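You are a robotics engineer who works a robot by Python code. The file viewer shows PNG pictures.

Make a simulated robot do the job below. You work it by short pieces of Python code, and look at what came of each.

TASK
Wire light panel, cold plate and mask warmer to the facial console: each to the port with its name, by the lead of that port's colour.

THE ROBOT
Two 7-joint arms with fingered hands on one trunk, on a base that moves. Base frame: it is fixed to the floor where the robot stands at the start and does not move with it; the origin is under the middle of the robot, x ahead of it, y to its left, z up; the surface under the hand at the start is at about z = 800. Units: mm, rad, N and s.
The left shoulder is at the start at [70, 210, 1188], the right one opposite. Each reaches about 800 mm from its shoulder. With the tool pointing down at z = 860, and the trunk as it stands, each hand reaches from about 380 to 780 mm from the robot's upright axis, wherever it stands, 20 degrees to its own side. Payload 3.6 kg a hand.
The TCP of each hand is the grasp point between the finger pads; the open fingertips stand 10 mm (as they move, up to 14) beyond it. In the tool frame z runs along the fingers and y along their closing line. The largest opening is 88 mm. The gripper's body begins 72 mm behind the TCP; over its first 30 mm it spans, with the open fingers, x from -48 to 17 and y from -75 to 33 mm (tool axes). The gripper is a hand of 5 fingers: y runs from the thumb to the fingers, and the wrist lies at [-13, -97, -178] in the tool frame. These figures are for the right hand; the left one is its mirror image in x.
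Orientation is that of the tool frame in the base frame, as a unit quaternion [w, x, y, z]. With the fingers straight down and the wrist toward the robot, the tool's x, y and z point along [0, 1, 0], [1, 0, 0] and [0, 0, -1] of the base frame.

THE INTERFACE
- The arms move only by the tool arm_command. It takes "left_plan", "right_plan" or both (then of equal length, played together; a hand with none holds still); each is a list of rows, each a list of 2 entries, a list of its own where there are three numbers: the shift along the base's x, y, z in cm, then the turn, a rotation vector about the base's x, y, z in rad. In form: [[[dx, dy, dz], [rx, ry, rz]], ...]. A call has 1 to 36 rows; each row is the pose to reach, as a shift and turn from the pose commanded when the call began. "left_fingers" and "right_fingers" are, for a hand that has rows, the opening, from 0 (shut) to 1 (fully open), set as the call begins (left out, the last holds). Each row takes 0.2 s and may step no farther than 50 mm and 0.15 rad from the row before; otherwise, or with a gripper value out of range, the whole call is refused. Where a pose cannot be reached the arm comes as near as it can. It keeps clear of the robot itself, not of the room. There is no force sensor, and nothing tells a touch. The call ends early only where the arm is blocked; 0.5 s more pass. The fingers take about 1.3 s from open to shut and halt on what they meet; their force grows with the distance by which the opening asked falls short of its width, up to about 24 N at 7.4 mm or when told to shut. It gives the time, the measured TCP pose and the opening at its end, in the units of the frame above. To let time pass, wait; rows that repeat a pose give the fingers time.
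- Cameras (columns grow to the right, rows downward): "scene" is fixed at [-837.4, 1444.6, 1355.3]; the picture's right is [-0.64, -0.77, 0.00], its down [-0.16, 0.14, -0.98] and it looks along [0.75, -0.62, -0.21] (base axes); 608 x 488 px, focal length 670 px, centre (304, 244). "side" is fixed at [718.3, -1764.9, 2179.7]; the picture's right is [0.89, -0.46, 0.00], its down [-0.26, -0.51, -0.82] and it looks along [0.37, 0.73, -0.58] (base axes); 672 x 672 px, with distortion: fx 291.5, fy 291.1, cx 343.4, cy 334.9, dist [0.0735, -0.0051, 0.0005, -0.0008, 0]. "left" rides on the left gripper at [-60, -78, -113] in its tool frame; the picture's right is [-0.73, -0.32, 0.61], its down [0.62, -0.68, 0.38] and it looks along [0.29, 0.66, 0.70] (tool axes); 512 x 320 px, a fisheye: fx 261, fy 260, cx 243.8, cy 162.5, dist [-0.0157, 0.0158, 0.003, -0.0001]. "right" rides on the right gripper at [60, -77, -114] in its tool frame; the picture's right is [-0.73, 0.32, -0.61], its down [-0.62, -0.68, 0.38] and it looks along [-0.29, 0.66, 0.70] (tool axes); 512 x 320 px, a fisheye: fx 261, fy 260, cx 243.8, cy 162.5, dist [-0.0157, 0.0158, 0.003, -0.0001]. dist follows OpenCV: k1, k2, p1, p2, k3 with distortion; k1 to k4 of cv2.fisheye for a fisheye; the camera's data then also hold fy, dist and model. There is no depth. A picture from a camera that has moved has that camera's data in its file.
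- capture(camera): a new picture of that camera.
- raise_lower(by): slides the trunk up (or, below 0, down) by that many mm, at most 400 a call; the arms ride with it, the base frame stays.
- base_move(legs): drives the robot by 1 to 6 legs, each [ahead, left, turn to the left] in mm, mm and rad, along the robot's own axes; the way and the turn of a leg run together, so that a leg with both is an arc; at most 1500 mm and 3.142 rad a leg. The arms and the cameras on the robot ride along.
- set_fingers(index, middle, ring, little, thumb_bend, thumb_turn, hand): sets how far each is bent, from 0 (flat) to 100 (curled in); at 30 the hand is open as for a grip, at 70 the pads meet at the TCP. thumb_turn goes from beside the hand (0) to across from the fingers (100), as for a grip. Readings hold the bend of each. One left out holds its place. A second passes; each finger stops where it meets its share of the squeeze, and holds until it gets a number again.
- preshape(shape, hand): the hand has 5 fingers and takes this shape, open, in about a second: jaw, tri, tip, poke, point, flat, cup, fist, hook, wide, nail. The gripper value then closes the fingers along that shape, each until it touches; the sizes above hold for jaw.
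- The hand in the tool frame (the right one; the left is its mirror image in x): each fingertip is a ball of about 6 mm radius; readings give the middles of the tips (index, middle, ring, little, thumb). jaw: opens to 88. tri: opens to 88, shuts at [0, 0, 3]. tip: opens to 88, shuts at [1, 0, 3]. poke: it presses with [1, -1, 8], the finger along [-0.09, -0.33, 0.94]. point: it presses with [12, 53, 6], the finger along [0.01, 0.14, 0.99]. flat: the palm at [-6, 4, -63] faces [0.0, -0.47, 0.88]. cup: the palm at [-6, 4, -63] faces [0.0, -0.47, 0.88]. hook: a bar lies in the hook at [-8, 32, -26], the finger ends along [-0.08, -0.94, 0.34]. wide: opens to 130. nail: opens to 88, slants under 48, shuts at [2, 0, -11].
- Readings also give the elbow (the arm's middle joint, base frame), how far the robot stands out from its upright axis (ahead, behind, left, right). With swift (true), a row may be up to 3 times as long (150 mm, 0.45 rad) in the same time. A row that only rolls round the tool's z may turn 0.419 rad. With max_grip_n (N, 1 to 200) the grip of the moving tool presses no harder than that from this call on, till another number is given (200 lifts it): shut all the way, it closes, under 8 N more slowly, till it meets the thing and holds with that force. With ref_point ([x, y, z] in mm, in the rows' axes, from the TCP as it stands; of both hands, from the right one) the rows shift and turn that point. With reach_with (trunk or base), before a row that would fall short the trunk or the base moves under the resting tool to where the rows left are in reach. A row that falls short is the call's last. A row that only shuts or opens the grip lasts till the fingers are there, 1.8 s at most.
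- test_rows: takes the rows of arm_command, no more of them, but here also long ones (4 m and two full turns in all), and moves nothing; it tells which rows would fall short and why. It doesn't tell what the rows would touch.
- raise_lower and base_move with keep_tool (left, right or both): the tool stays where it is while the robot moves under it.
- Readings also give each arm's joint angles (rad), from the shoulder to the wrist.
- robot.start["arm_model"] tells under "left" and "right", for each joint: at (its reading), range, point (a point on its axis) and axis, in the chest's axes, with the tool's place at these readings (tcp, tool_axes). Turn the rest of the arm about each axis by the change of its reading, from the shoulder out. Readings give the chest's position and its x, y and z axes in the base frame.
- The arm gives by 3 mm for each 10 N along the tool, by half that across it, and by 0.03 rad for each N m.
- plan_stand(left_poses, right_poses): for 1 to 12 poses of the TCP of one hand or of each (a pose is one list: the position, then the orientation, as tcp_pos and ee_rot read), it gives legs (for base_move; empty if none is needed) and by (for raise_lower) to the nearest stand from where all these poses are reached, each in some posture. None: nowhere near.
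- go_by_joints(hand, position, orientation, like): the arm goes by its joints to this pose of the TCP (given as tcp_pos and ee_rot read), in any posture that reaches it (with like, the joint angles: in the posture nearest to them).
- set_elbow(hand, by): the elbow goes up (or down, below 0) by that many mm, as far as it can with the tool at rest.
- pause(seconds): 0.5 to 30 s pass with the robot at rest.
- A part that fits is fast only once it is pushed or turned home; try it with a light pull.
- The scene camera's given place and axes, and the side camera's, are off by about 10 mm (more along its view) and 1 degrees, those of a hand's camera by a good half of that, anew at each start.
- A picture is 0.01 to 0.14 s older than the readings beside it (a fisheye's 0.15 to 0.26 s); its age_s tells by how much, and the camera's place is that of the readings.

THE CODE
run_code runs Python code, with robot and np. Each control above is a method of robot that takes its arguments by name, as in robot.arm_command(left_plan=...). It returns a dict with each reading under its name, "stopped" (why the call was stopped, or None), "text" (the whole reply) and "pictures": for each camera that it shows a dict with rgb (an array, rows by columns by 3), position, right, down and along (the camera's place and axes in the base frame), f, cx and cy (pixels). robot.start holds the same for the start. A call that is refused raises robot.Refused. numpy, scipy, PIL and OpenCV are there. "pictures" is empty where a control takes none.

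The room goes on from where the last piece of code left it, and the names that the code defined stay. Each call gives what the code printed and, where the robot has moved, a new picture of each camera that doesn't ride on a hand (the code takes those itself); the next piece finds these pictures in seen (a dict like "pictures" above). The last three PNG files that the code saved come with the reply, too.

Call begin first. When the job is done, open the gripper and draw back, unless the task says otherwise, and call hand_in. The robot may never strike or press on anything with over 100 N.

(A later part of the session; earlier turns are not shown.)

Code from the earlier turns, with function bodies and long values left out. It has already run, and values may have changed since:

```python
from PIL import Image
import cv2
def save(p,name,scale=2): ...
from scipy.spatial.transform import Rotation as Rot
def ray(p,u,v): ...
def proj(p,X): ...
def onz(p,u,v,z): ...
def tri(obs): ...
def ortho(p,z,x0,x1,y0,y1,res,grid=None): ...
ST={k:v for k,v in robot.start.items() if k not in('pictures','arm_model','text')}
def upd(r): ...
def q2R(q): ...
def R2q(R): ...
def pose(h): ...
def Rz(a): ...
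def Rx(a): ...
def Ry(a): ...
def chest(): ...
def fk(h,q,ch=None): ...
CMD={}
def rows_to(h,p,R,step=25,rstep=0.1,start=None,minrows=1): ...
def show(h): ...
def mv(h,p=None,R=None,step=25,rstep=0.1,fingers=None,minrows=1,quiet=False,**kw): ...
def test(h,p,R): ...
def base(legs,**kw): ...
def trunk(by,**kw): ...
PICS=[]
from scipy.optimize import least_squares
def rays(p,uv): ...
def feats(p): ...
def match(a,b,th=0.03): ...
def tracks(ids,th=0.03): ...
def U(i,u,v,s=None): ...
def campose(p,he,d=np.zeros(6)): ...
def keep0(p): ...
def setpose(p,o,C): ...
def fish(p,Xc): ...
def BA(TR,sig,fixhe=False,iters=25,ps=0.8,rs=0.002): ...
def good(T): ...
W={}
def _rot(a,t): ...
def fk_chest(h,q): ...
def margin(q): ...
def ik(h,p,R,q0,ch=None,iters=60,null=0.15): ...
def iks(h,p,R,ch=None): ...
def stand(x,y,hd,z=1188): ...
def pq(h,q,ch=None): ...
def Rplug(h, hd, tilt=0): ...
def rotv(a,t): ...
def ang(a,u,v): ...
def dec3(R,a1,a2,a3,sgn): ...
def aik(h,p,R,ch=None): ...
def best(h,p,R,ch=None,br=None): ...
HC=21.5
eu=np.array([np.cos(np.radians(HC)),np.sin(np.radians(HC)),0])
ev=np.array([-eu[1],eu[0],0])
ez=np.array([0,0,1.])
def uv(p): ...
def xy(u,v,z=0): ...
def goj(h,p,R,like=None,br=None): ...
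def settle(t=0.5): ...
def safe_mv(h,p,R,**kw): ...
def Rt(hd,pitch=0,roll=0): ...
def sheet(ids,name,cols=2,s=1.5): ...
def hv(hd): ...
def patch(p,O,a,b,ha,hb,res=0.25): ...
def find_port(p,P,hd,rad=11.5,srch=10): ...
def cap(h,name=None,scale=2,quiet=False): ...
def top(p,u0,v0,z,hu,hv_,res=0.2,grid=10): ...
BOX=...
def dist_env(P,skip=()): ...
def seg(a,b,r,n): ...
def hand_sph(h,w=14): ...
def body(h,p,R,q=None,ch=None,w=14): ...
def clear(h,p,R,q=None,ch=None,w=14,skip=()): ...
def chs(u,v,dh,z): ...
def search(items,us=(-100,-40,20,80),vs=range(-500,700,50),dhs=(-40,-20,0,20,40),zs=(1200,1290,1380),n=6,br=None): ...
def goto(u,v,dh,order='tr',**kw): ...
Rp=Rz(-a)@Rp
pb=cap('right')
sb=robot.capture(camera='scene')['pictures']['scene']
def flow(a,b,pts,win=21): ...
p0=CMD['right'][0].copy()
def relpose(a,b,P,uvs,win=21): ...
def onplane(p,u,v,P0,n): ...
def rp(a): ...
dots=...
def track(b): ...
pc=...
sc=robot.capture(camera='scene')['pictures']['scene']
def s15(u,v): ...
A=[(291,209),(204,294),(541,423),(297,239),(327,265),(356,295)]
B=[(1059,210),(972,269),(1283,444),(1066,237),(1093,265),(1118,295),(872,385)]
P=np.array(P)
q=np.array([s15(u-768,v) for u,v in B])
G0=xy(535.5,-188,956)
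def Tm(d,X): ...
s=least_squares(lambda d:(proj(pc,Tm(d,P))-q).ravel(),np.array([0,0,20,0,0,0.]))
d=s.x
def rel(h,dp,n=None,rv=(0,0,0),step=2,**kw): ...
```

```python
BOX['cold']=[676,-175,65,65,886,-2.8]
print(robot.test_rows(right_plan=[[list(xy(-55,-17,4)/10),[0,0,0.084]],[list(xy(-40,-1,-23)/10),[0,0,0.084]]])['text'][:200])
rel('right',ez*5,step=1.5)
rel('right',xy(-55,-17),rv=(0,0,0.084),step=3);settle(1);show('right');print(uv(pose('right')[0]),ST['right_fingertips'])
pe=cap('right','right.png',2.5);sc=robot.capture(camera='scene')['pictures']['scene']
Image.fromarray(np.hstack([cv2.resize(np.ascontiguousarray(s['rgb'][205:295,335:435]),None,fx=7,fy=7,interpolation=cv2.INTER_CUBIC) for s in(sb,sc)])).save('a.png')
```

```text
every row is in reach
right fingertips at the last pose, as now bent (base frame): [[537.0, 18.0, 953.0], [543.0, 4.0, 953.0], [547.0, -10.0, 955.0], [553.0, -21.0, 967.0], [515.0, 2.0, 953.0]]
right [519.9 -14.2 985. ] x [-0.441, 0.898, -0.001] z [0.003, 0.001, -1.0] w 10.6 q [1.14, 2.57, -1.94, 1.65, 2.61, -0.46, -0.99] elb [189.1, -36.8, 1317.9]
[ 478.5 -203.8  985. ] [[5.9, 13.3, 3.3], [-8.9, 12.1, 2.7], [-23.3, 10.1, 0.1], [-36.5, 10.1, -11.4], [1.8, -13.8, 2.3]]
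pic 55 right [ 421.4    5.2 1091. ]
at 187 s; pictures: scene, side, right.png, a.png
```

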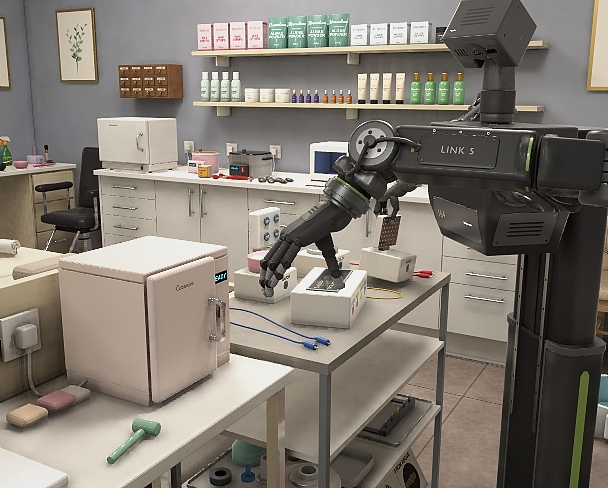

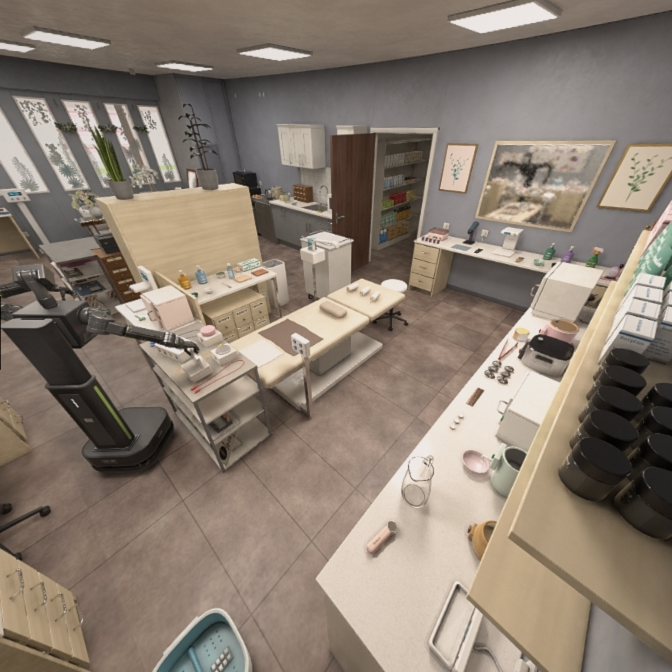

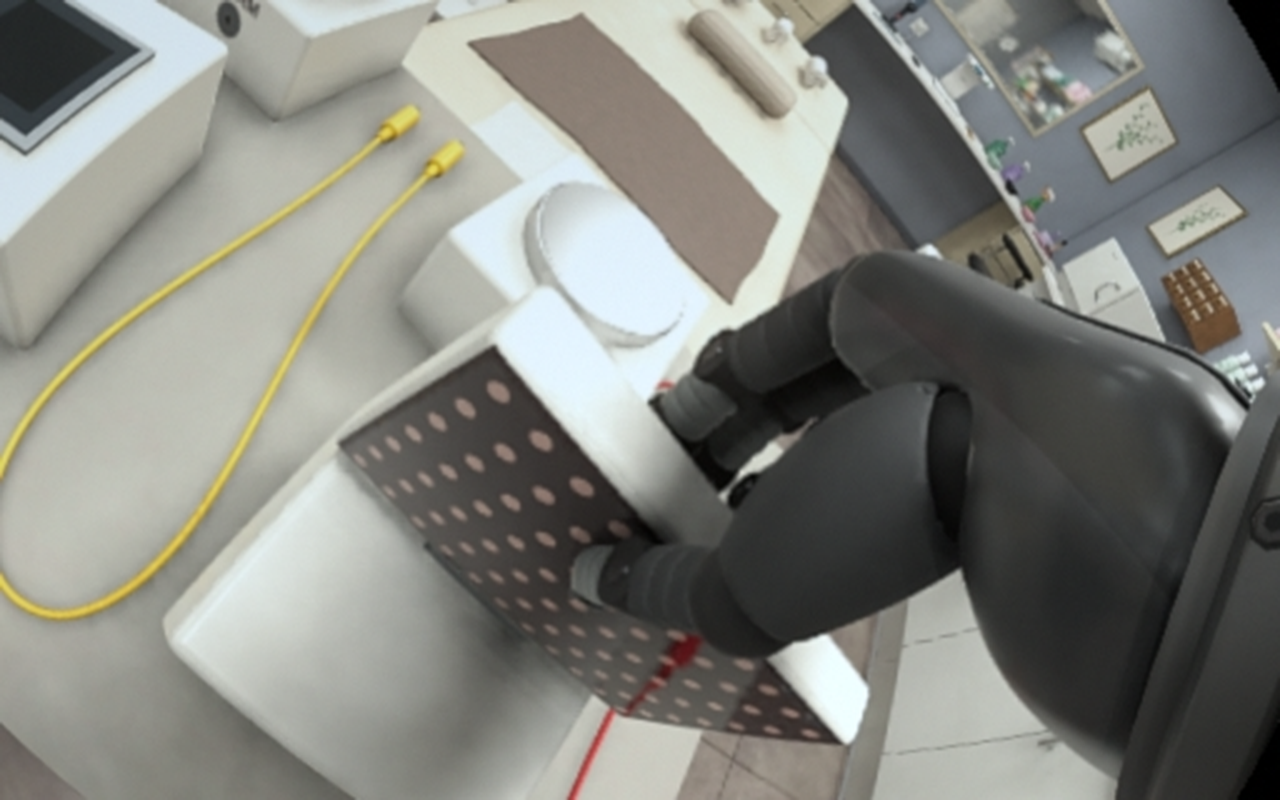

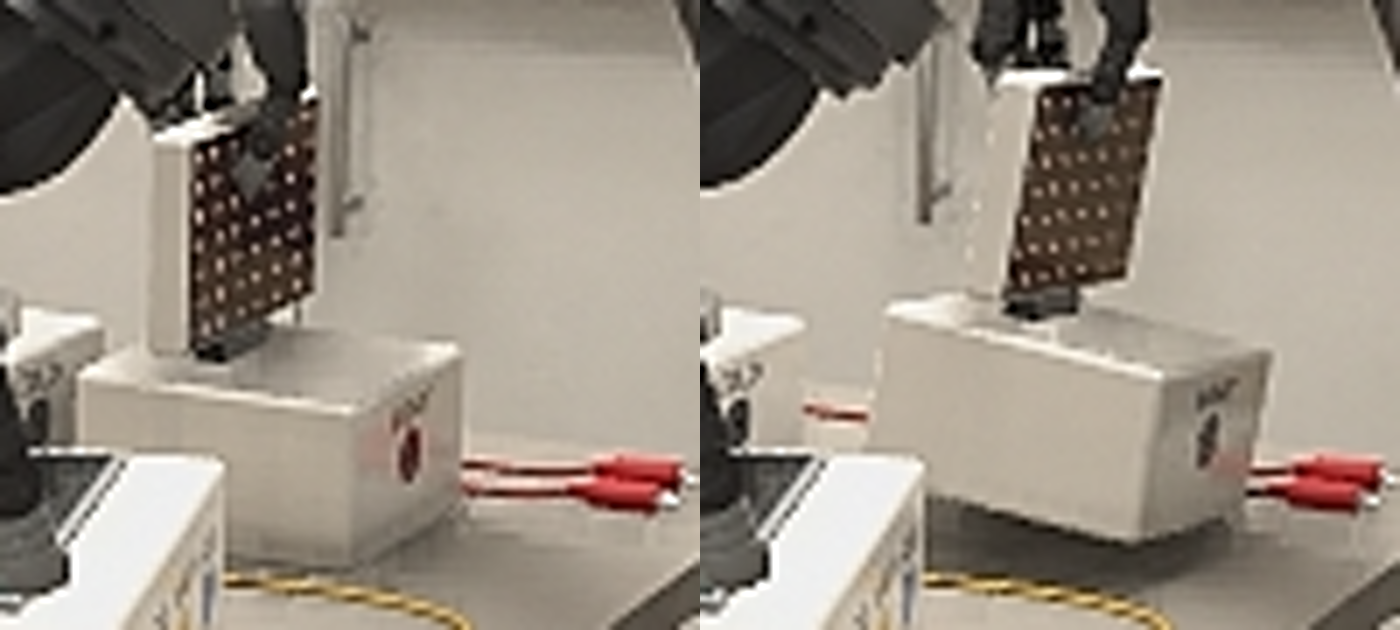

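```python
B=[(497,345),(338,444),(845,745),(498,392),(541,440),(582,486),(168,634)]
q=np.array([((u+.5)/2.5-.5,(v+.5)/2.5-.5) for u,v in B])
s=least_squares(lambda d:(proj(pe,Tm(d,P))-q).ravel(),np.array([-50,-30,25,0,0,0.]));d=s.x
print(uv(d[:3]),uv(np.degrees(d[3:])),s.fun)
for n,c in dict(FL=(449,-139),FR=(449,-269),BL=(579,-139),BR=(579,-269)).items():print(n,uv(Tm(d,xy(*c,800))))
FR=uv(Tm(d,xy(449,-269,800)));Gn=uv(Tm(d,G0));Gf=np.array([FR[0]+86.5,FR[1]+81,956]);print(Gn,Gf)
if abs(FR[0]-410)<8 and abs(FR[1]+266)<8:
    h0=max(FR[2]-800,0);rel('right',-ez*h0,step=1.5)
    rel('right',xy(Gf[0]-Gn[0],Gf[1]-Gn[1],Gf[2]-Gn[2]+h0-3),step=1.5);rel('right',-ez*3,step=1);settle()
    print(uv(pose('right')[0]));cap('right','right.png',2.5);sc=robot.capture(camera='scene')['pictures']['scene']
    Image.fromarray(np.hstack([cv2.resize(np.ascontiguousarray(s['rgb'][205:295,335:435]),None,fx=7,fy=7,interpolation=cv2.INTER_CUBIC) for s in(sb,sc)])).save('a.png')
```

```text
[-55.  -13.   19.7] [ 6.5 -4.6 -1.7] [-0.3 -0.7  1.   0.5  0.1 -1.2  0.6 -0.6  0.  -0.5 -0.7  2.7 -0.6 -0.4]
FL [ 408.2 -131.9  820.1]
FR [ 404.9 -261.   805.2]
BL [ 537.7 -136.3  830.1]
BR [ 534.4 -265.4  815.3]
[ 480.5 -201.   975.7] [ 491.4 -180.   956. ]
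[ 490.4 -180.2  963.6]
pic 56 right [ 426.2   30.2 1067.9]
at 194 s; pictures: scene, side, right.png, a.png
```

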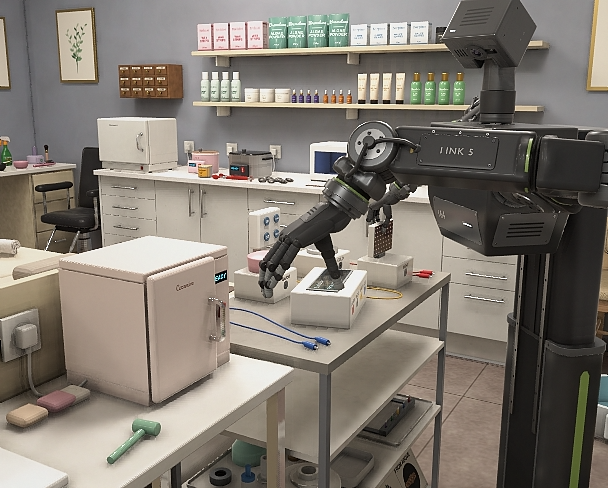

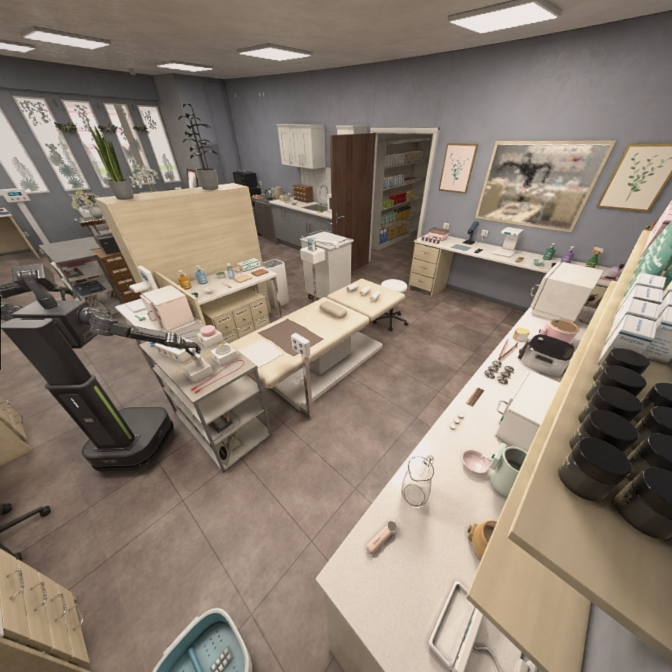

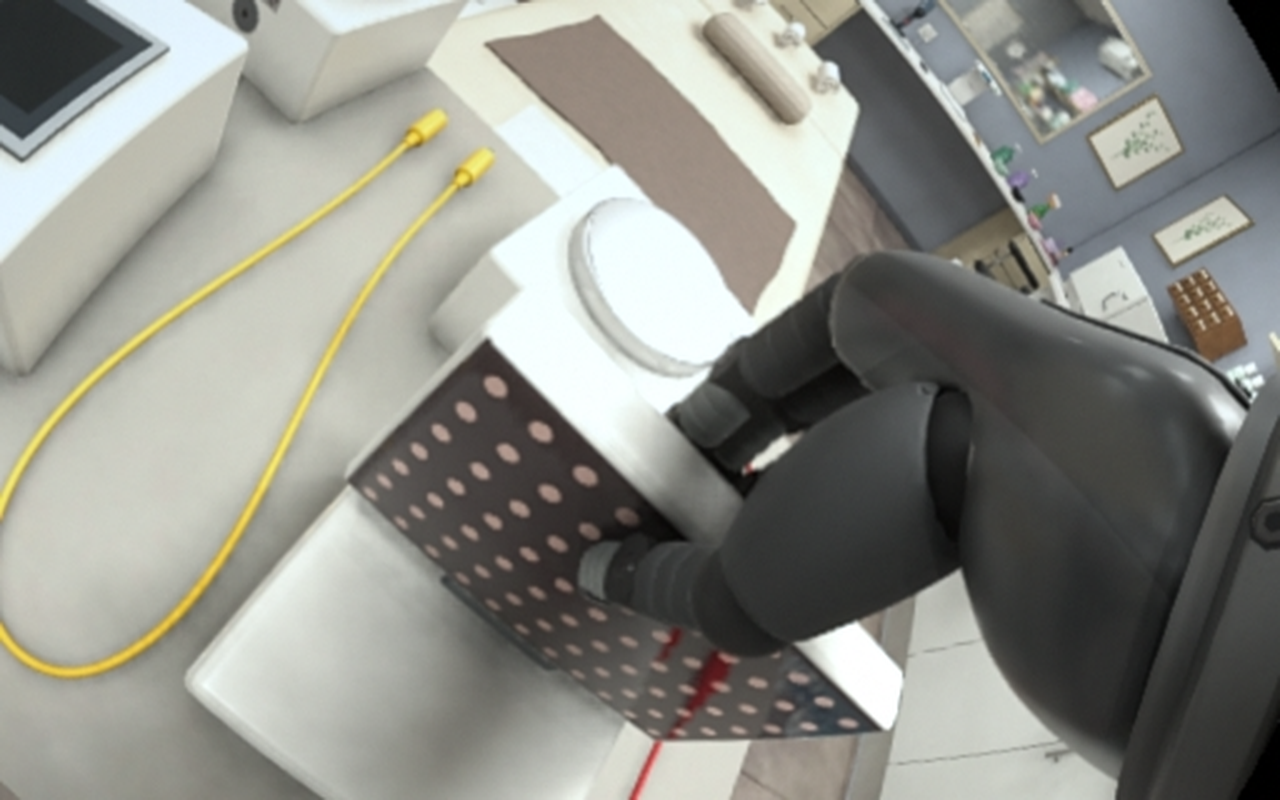

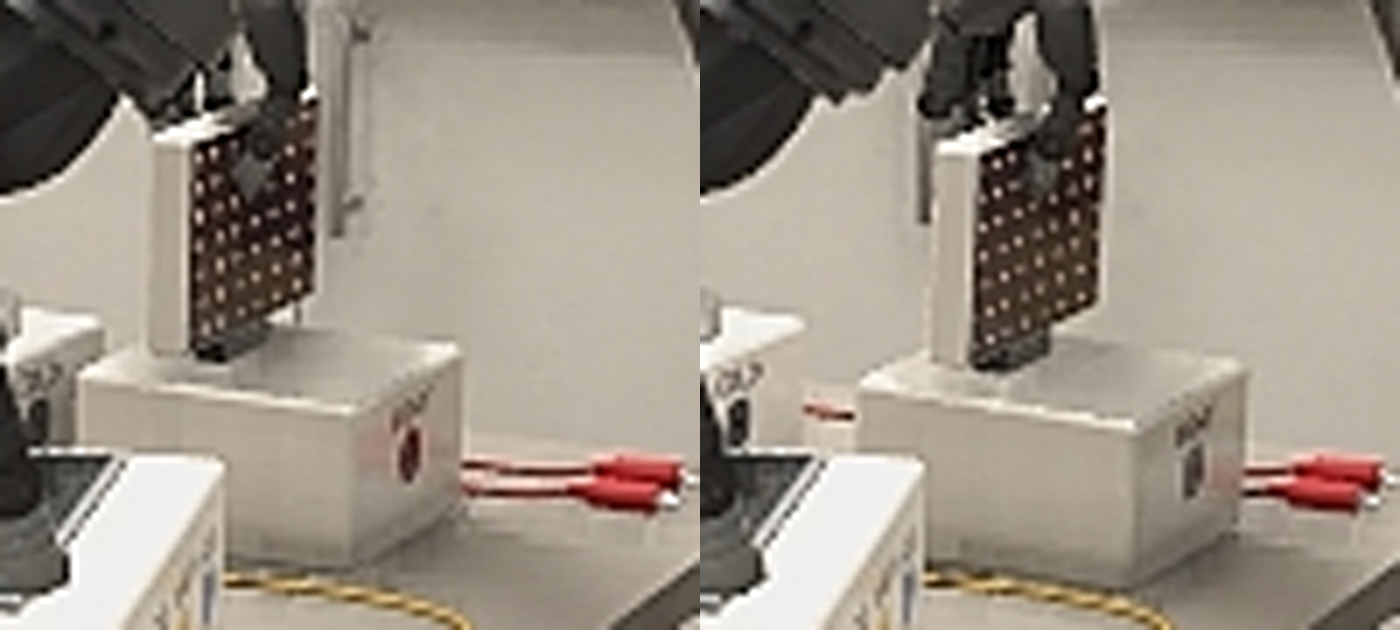

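```python
rel('right',-ez*3,step=1);print(uv(pose('right')[0]))
rel('right',[0,0,0],n=6,right_fingers=50/88);settle();CMD.clear();print(uv(pose('right')[0]))
mv('right',pose('right')[0]+xy(10,0,90),step=15)
def top(p,u0,v0,z,hu,hv_,res=0.2,grid=10,lab=None):
    im,_=patch(p,xy(u0,v0,z),-ev,-eu,hv_,hu,res);lab=lab or (grid if grid/res>=45 else 2*grid)
    ov=im.copy()
    for u in np.arange(np.ceil((u0-hu)/grid)*grid,u0+hu,grid):
        r=int(round((u0+hu-u)/res));cv2.line(ov,(0,r),(im.shape[1],r),(0,160,0) if u%lab else (0,0,255),1)
    for v in np.arange(np.ceil((v0-hv_)/grid)*grid,v0+hv_,grid):
        c=int(round((v0+hv_-v)/res));cv2.line(ov,(c,0),(c,im.shape[0]),(0,160,0) if v%lab else (0,0,255),1)
    im=cv2.addWeighted(im,.7,ov,.3,0)
    for u in np.arange(np.ceil((u0-hu)/lab)*lab,u0+hu,lab):cv2.putText(im,'%d'%u,(2,int((u0+hu-u)/res)+4),0,0.4,(200,0,200),1)
    for v in np.arange(np.ceil((v0-hv_)/lab)*lab,v0+hv_,lab):t='%d'%v;cv2.putText(im,t,(int((v0+hv_-v)/res)-4*len(t),12),0,0.4,(200,0,200),1)
    return im
safe_mv('right',xy(470,-260,1060),Rt(HC));settle();p1=cap('right')
Image.fromarray(np.hstack([top(p,490,-200,872,110,90,0.35,10) for p in (p1,PICS[42])])).save('c.png')
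save(p1,'a.png',2.5)
```

```text
[ 493.1 -182.1  960.9]
[ 489.8 -182.5  956.8]
!! None err 8.8561682199625 time_s: 200.5
left_tcp_pos: [-166.6, 878.9, 1102.4]
left_ee_rot: [-0.002, 0.237, 0.971, 0.0]
left_width: 87.6
left_shape: jaw
left_bend: [30.0, 30.0, 30.0, 30.0, 30.0, 97.0]
left_fingertips: [[-5.0, 48.7, 2.2], [8.7, 49.6, 2.9], [23.1, 50.3, 0.0], [36.6, 48.5, -15.8], [-0.2, -50.9, 1.3]]
left_joint angles: [2.173, 1.337, -2.072, 2.039, 1.297, -1.094, 0.763]
left_elbow: [-473.6, 651.5, 1269.0]
righ
right [ 532.8   13.8 1038. ] x [-0.442, 0.897, -0.006] z [0.001, -0.006, -1.0] w 49.5 q [0.9, 2.56, -1.81, 1.7, 2.83, -0.46, -1.02] elb [201.5, -7.9, 1369.3]
NOT OK right hand would fall short: row 1, 2 (row 1: joint 2, 5 at its end (1 is at the shoulder); short by 22.0 mm and 0.017 rad; another posture of the arm reaches the last pose; with reach_with the robot looks for a place from which the rows are in reach)
right fingertips at the last pose, as now bent (base frame): [[559.0, -55.0, 1057.0], [565.0, -68.0, 1057.0], [570.0, -81.0, 1060.0], [576.0, -91.0, 1070.0], [503.0, -82.0, 1058.0]]
pic 57 right [ 434.3   31.9 1144.4]
at 201 s; pictures: scene, side, c.png, a.png
```

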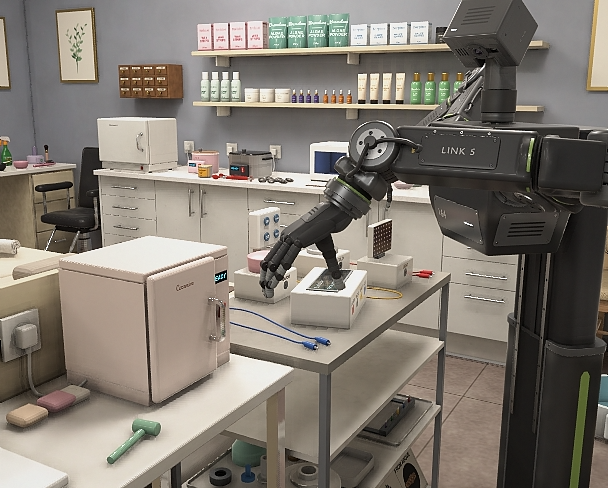

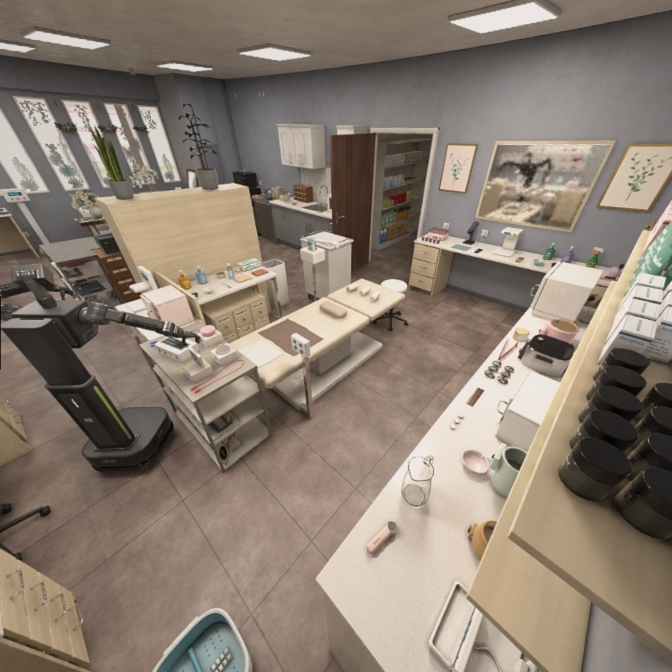

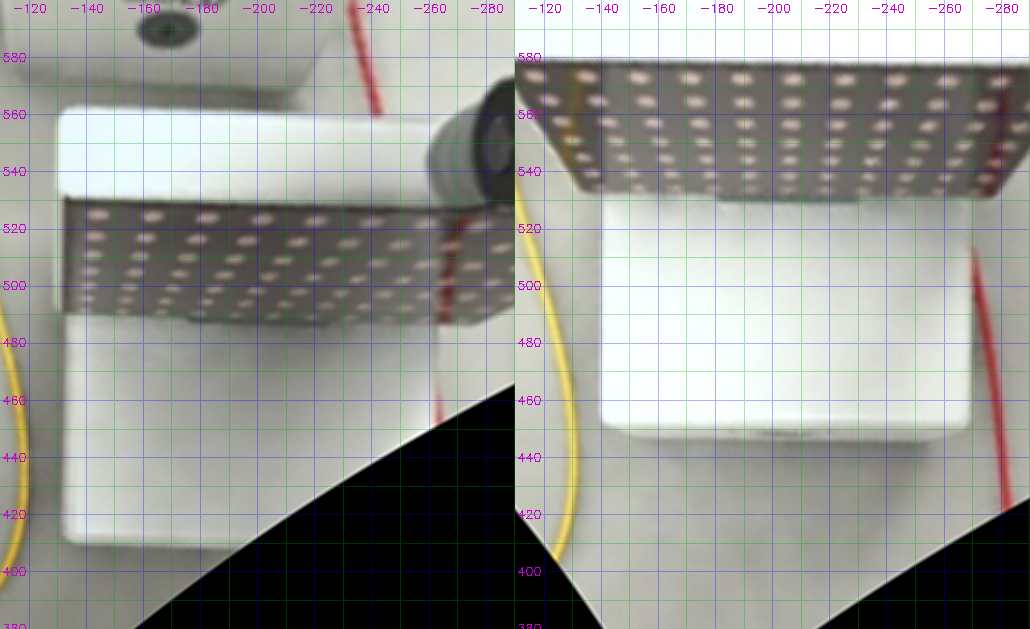

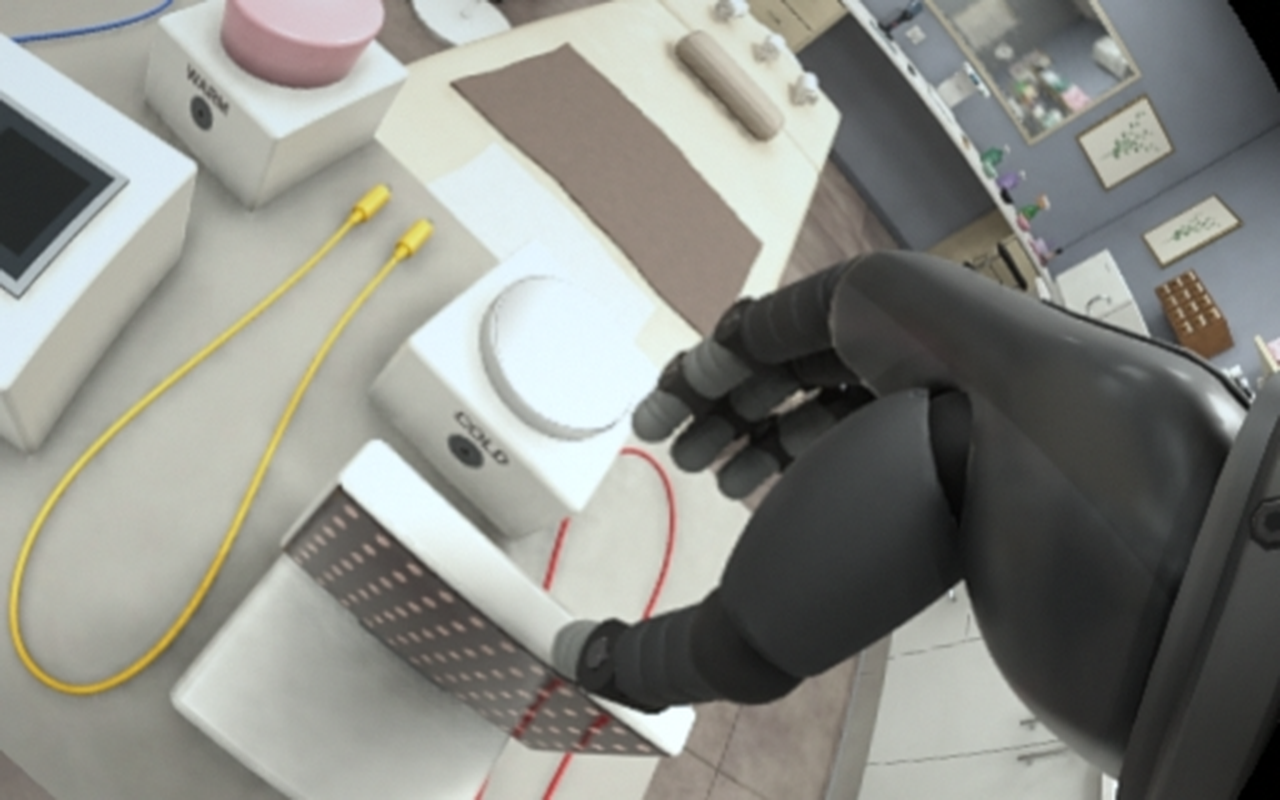

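```python
BOX['light']=[473,-198,65,65,872,-1.2];BOX['panel']=[494.5,-199,9.5,70,980,-1.2]
def mv(h,p=None,R=None,step=25,rstep=0.1,fingers=None,minrows=1,quiet=False,**kw):
    p0,R0_=CMD.get(h,pose(h))
    p=p0 if p is None else np.array(p,float); R=R0_ if R is None else R
    while True:
        rows=rows_to(h,p,R,step,rstep,minrows=minrows)
        last=len(rows)<=36; rows=rows[:36]
        a={h+'_plan':rows}
        if fingers is not None:a[h+'_fingers']=float(fingers)
        p0,R0_=CMD.get(h,pose(h))
        r=upd(robot.arm_command(**a,**kw))
        CMD[h]=(p0+np.array(rows[-1][0])*10,Rot.from_rotvec(rows[-1][1]).as_matrix()@R0_)
        e=np.linalg.norm(pose(h)[0]-CMD[h][0])
        extra={k:v for k,v in r.items() if k not in robot.start}
        if r['stopped'] or e>5 or extra:
            print('!!',r['stopped'],'err',round(e,1),extra)
            if r['stopped'] or e>12 or 'short' in r['text']:CMD.pop(h);raise RuntimeError('move fell short')
        if last:break
    if not quiet:show(h)
    return r
def showuv(h):
    p,R=pose(h);print(h,'uv',uv(p),'cmd',uv(CMD[h][0]) if h in CMD else None,'w',ST[h+'_width'],'q',np.round(ST[h+'_joint angles'],2).tolist())
show=showuv
mv('right',xy(600,-80,1060))
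upd(robot.preshape(shape='tri',hand='right'))
pp=xy(672,8,840)
for q in (best('right',pp,Rp,br=-1)[1],):pq('right',q);print(clear('right',pp,Rp,q,w=2))
goj('right',xy(672,0,1030),Rp,like=q)
safe_mv('right',pp,Rp,step=15,fingers=0.02);settle();print(ST['right_fingertips'])
pa=cap('right','right.png',2.5)
```

```text
!! None err 4.3 {"right joints allow a turn about the tool's z of": [0.698, -1.222]}
right uv [ 603.8  -81.6 1058.7] cmd [ 600.  -80. 1060.] w 49.5 q [0.64, 2.41, -1.46, 1.79, 2.49, -0.31, -0.39]
   [0.47, 1.73, -1.58, 1.42, -1.85, -0.22, -1.98] m 0.84 elb [ 393.9  100.1 1242.8]
[(9.0, 'warm', 0), (25.0, 'pot', 0), (28.0, 'table', 8)]
   [0.47, 1.73, -1.58, 1.42, -1.85, -0.22, -1.98] m 0.84 elb [ 393.9  100.1 1242.8]
right uv [ 672.2   -0.5 1031.2] cmd [ 672.   -0. 1030.] w 80.8 q [-0.1, 2.3, -1.23, 1.67, -1.98, -0.49, -1.48]
!! None err 2.0 {"right joints allow a turn about the tool's z of": [0.0, -1.047]}
right uv [673.6   8.9 839.4] cmd [672.   8. 840.] w 32.6 q [0.09, 1.73, -1.27, 1.4, -1.76, -0.29, -2.0]
[[6.9, 47.1, 3.4], [-7.2, 7.1, 3.1], [-21.1, -5.6, -45.3], [-30.8, -7.0, -52.3], [0.8, -10.8, 2.5]]
pic 58 right [542.4 251.5 959.2]
at 213 s; pictures: scene, side, right.png
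```

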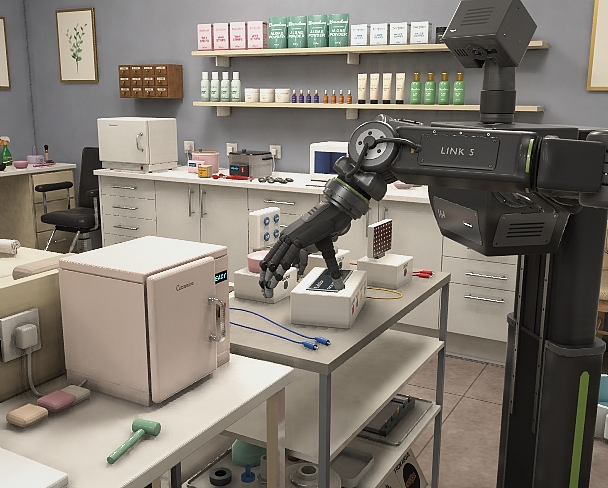

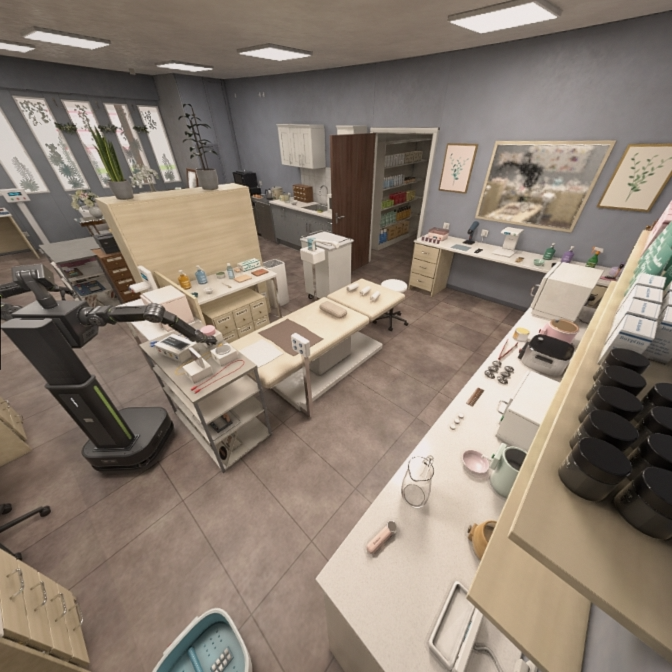

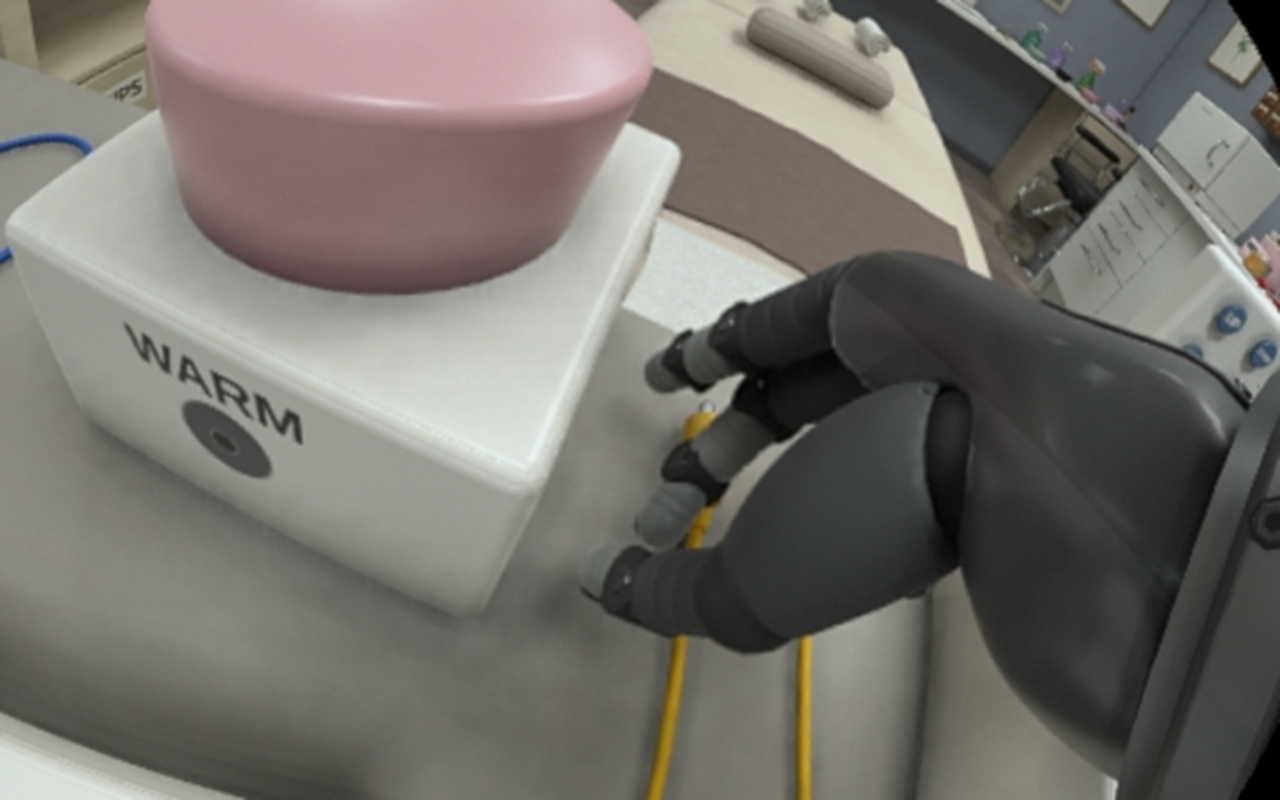

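```python
print(ST['right_bend'],ST['right_shape'])
r=rel('right',[0,0,0],n=3,right_fingers=0.5);print(ST['right_bend'],ST['right_fingertips'],ST['right_width'])
r=rel('right',[0,0,0],n=3,right_fingers=0.05);settle();print(ST['right_bend'],ST['right_fingertips'],ST['right_width'])
pa=cap('right','right.png',2.5)
```

```text
[32.0, 69.0, 95.0, 96.0, 66.0, 100.0] tri
[50.0, 50.0, 95.0, 96.0, 50.0, 100.0] [[6.6, 28.2, 2.4], [-7.0, 27.9, 2.7], [-21.1, -5.6, -45.3], [-30.8, -7.0, -52.3], [-0.3, -28.5, 1.9]] 43.4
[68.0, 68.0, 95.0, 96.0, 67.0, 100.0] [[7.9, 7.7, 2.8], [-7.2, 7.8, 3.9], [-21.1, -5.6, -45.3], [-29.4, -6.5, -52.2], [0.5, -9.0, 2.3]] 5.1
pic 59 right [542.5 251.5 959.3]
at 219 s; pictures: scene, side, right.png
```

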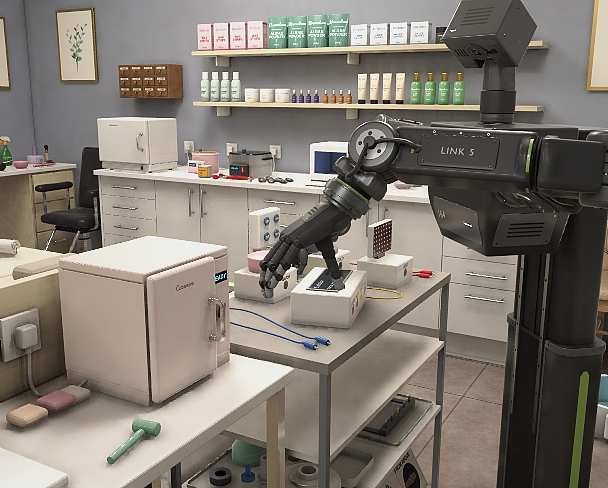

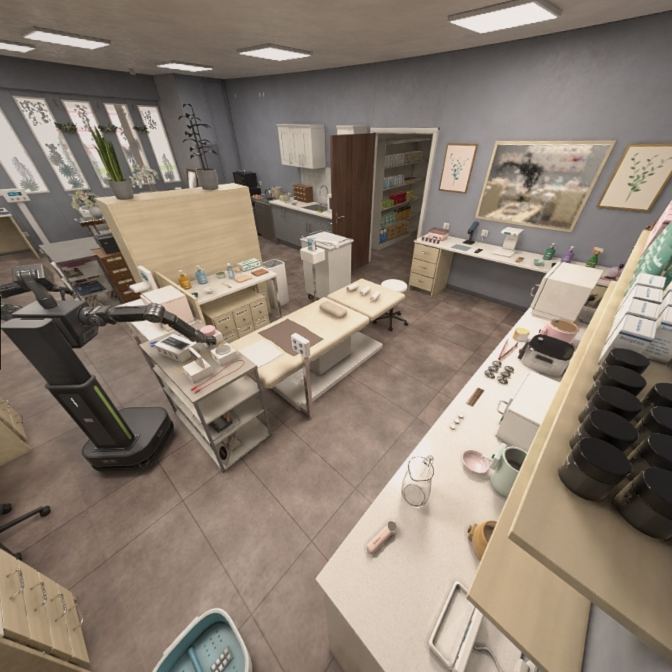

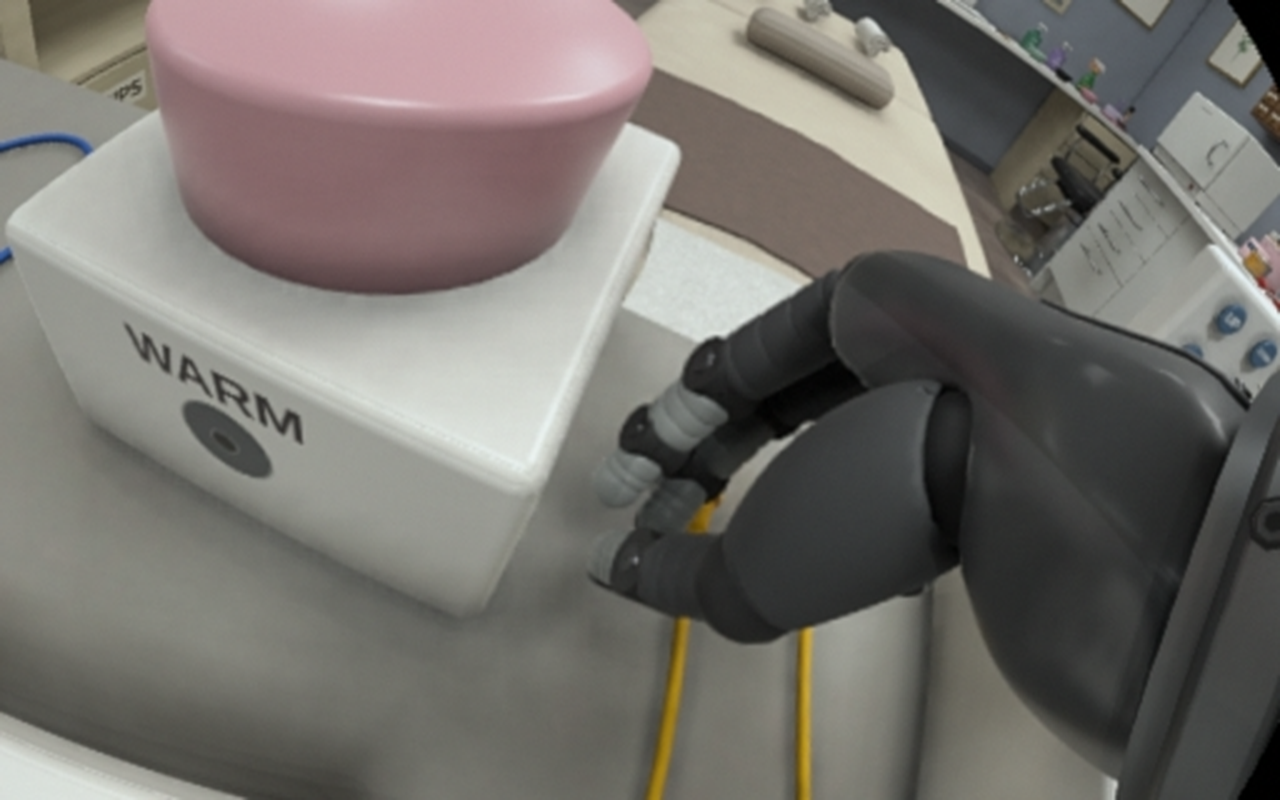

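```python
wp=W['wPort'].copy()
for v in(20,24,27,30,33):
    rel('right',xy(672,v,840)-CMD['right'][0],step=1.5);settle();p=cap('right',quiet=True)
    o,d=ray(p,*find_port(p,wp,21.5)[1]);wp=o+d*(840-o[2])/d[2]
    lag=v-uv(pose('right')[0])[1]
    print(v,uv(pose('right')[0]),'lag %.1f'%lag,'port',uv(wp),ST['right_fingertips'][0],ST['right_fingertips'][4])
    if lag>10.5 or 'right' not in CMD:break
save(p,'right.png',2.5)
```

```text
20 [672.1  19.7 839.1] lag 0.3 port [648.9  95.3 840. ] [7.9, 7.7, 2.8] [0.5, -9.0, 2.3]
24 [673.   21.  840.3] lag 3.0 port [648.1  95.3 840. ] [7.4, 7.2, 2.7] [0.5, -9.0, 2.3]
27 [672.   23.6 840.7] lag 3.4 port [648.   98.5 840. ] [7.4, 7.2, 2.7] [0.5, -9.0, 2.3]
30 [672.3  24.9 839.1] lag 5.1 port [647.9 102.1 840. ] [7.4, 7.2, 2.7] [0.5, -9.0, 2.3]
33 [671.2  27.6 839.8] lag 5.4 port [648.7 104.4 840. ] [7.4, 8.4, 3.0] [0.5, -9.0, 2.3]
at 227 s; pictures: scene, side, right.png
```

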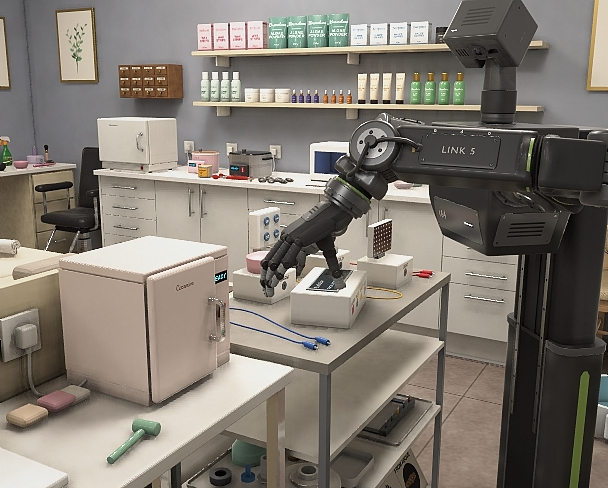

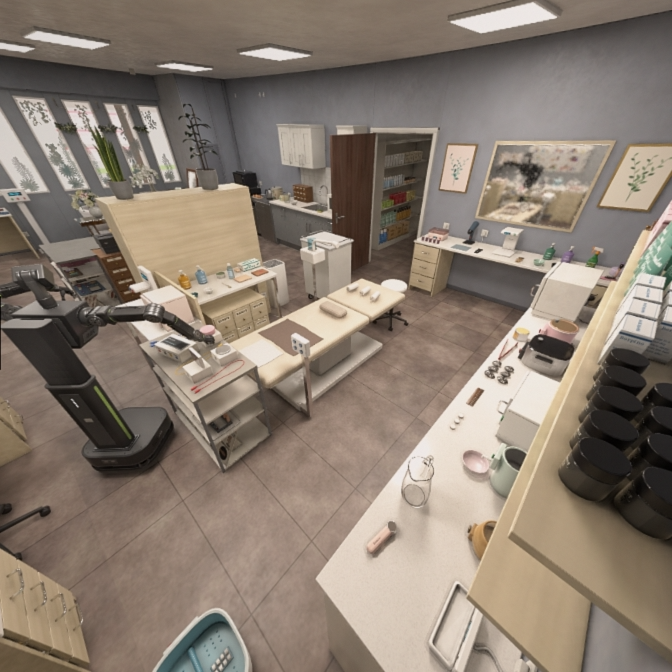

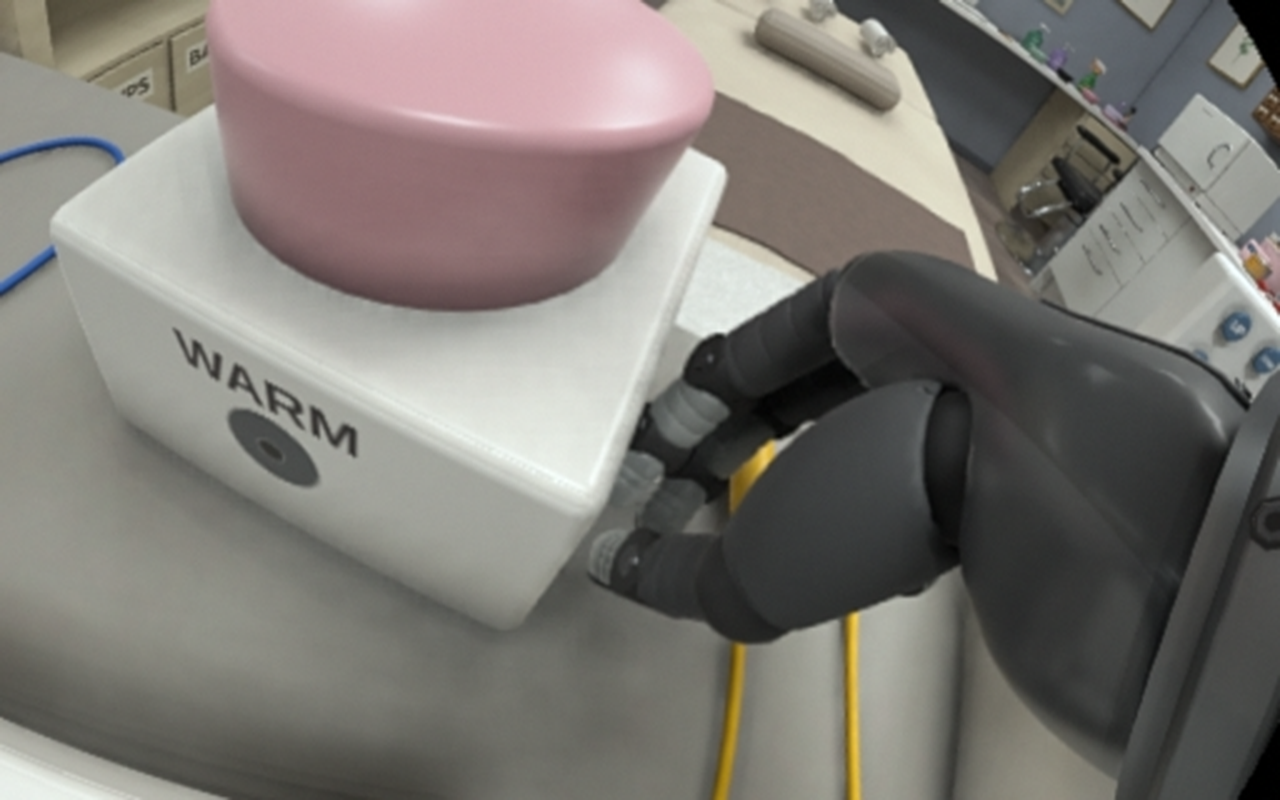

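```python
for v in(40,47,54,60,64):
    rel('right',xy(672,v,840)-CMD['right'][0],step=1.5);settle();p=cap('right',quiet=True)
    o,d=ray(p,*find_port(p,wp+ev*6,21.5)[1]);wp=o+d*(840-o[2])/d[2]
    lag=v-uv(pose('right')[0])[1]
    print(v,uv(pose('right')[0]),'lag %.1f'%lag,'port',uv(wp))
    if lag>10.5 or 'right' not in CMD or uv(wp)[1]>136:break
save(p,'right.png',2.5)
Image.fromarray(top(p,715,125,872,90,100,0.3,10)).save('c.png')
```

```text
40 [671.1  35.  840.5] lag 5.0 port [650.  113.3 840. ]
47 [671.9  42.3 841. ] lag 4.7 port [651.9 121.5 840. ]
54 [670.3  49.6 840.2] lag 4.4 port [653.  129.1 840. ]
60 [670.9  55.6 839.8] lag 4.4 port [653.  136.6 840. ]
at 235 s; pictures: scene, side, right.png, c.png
```

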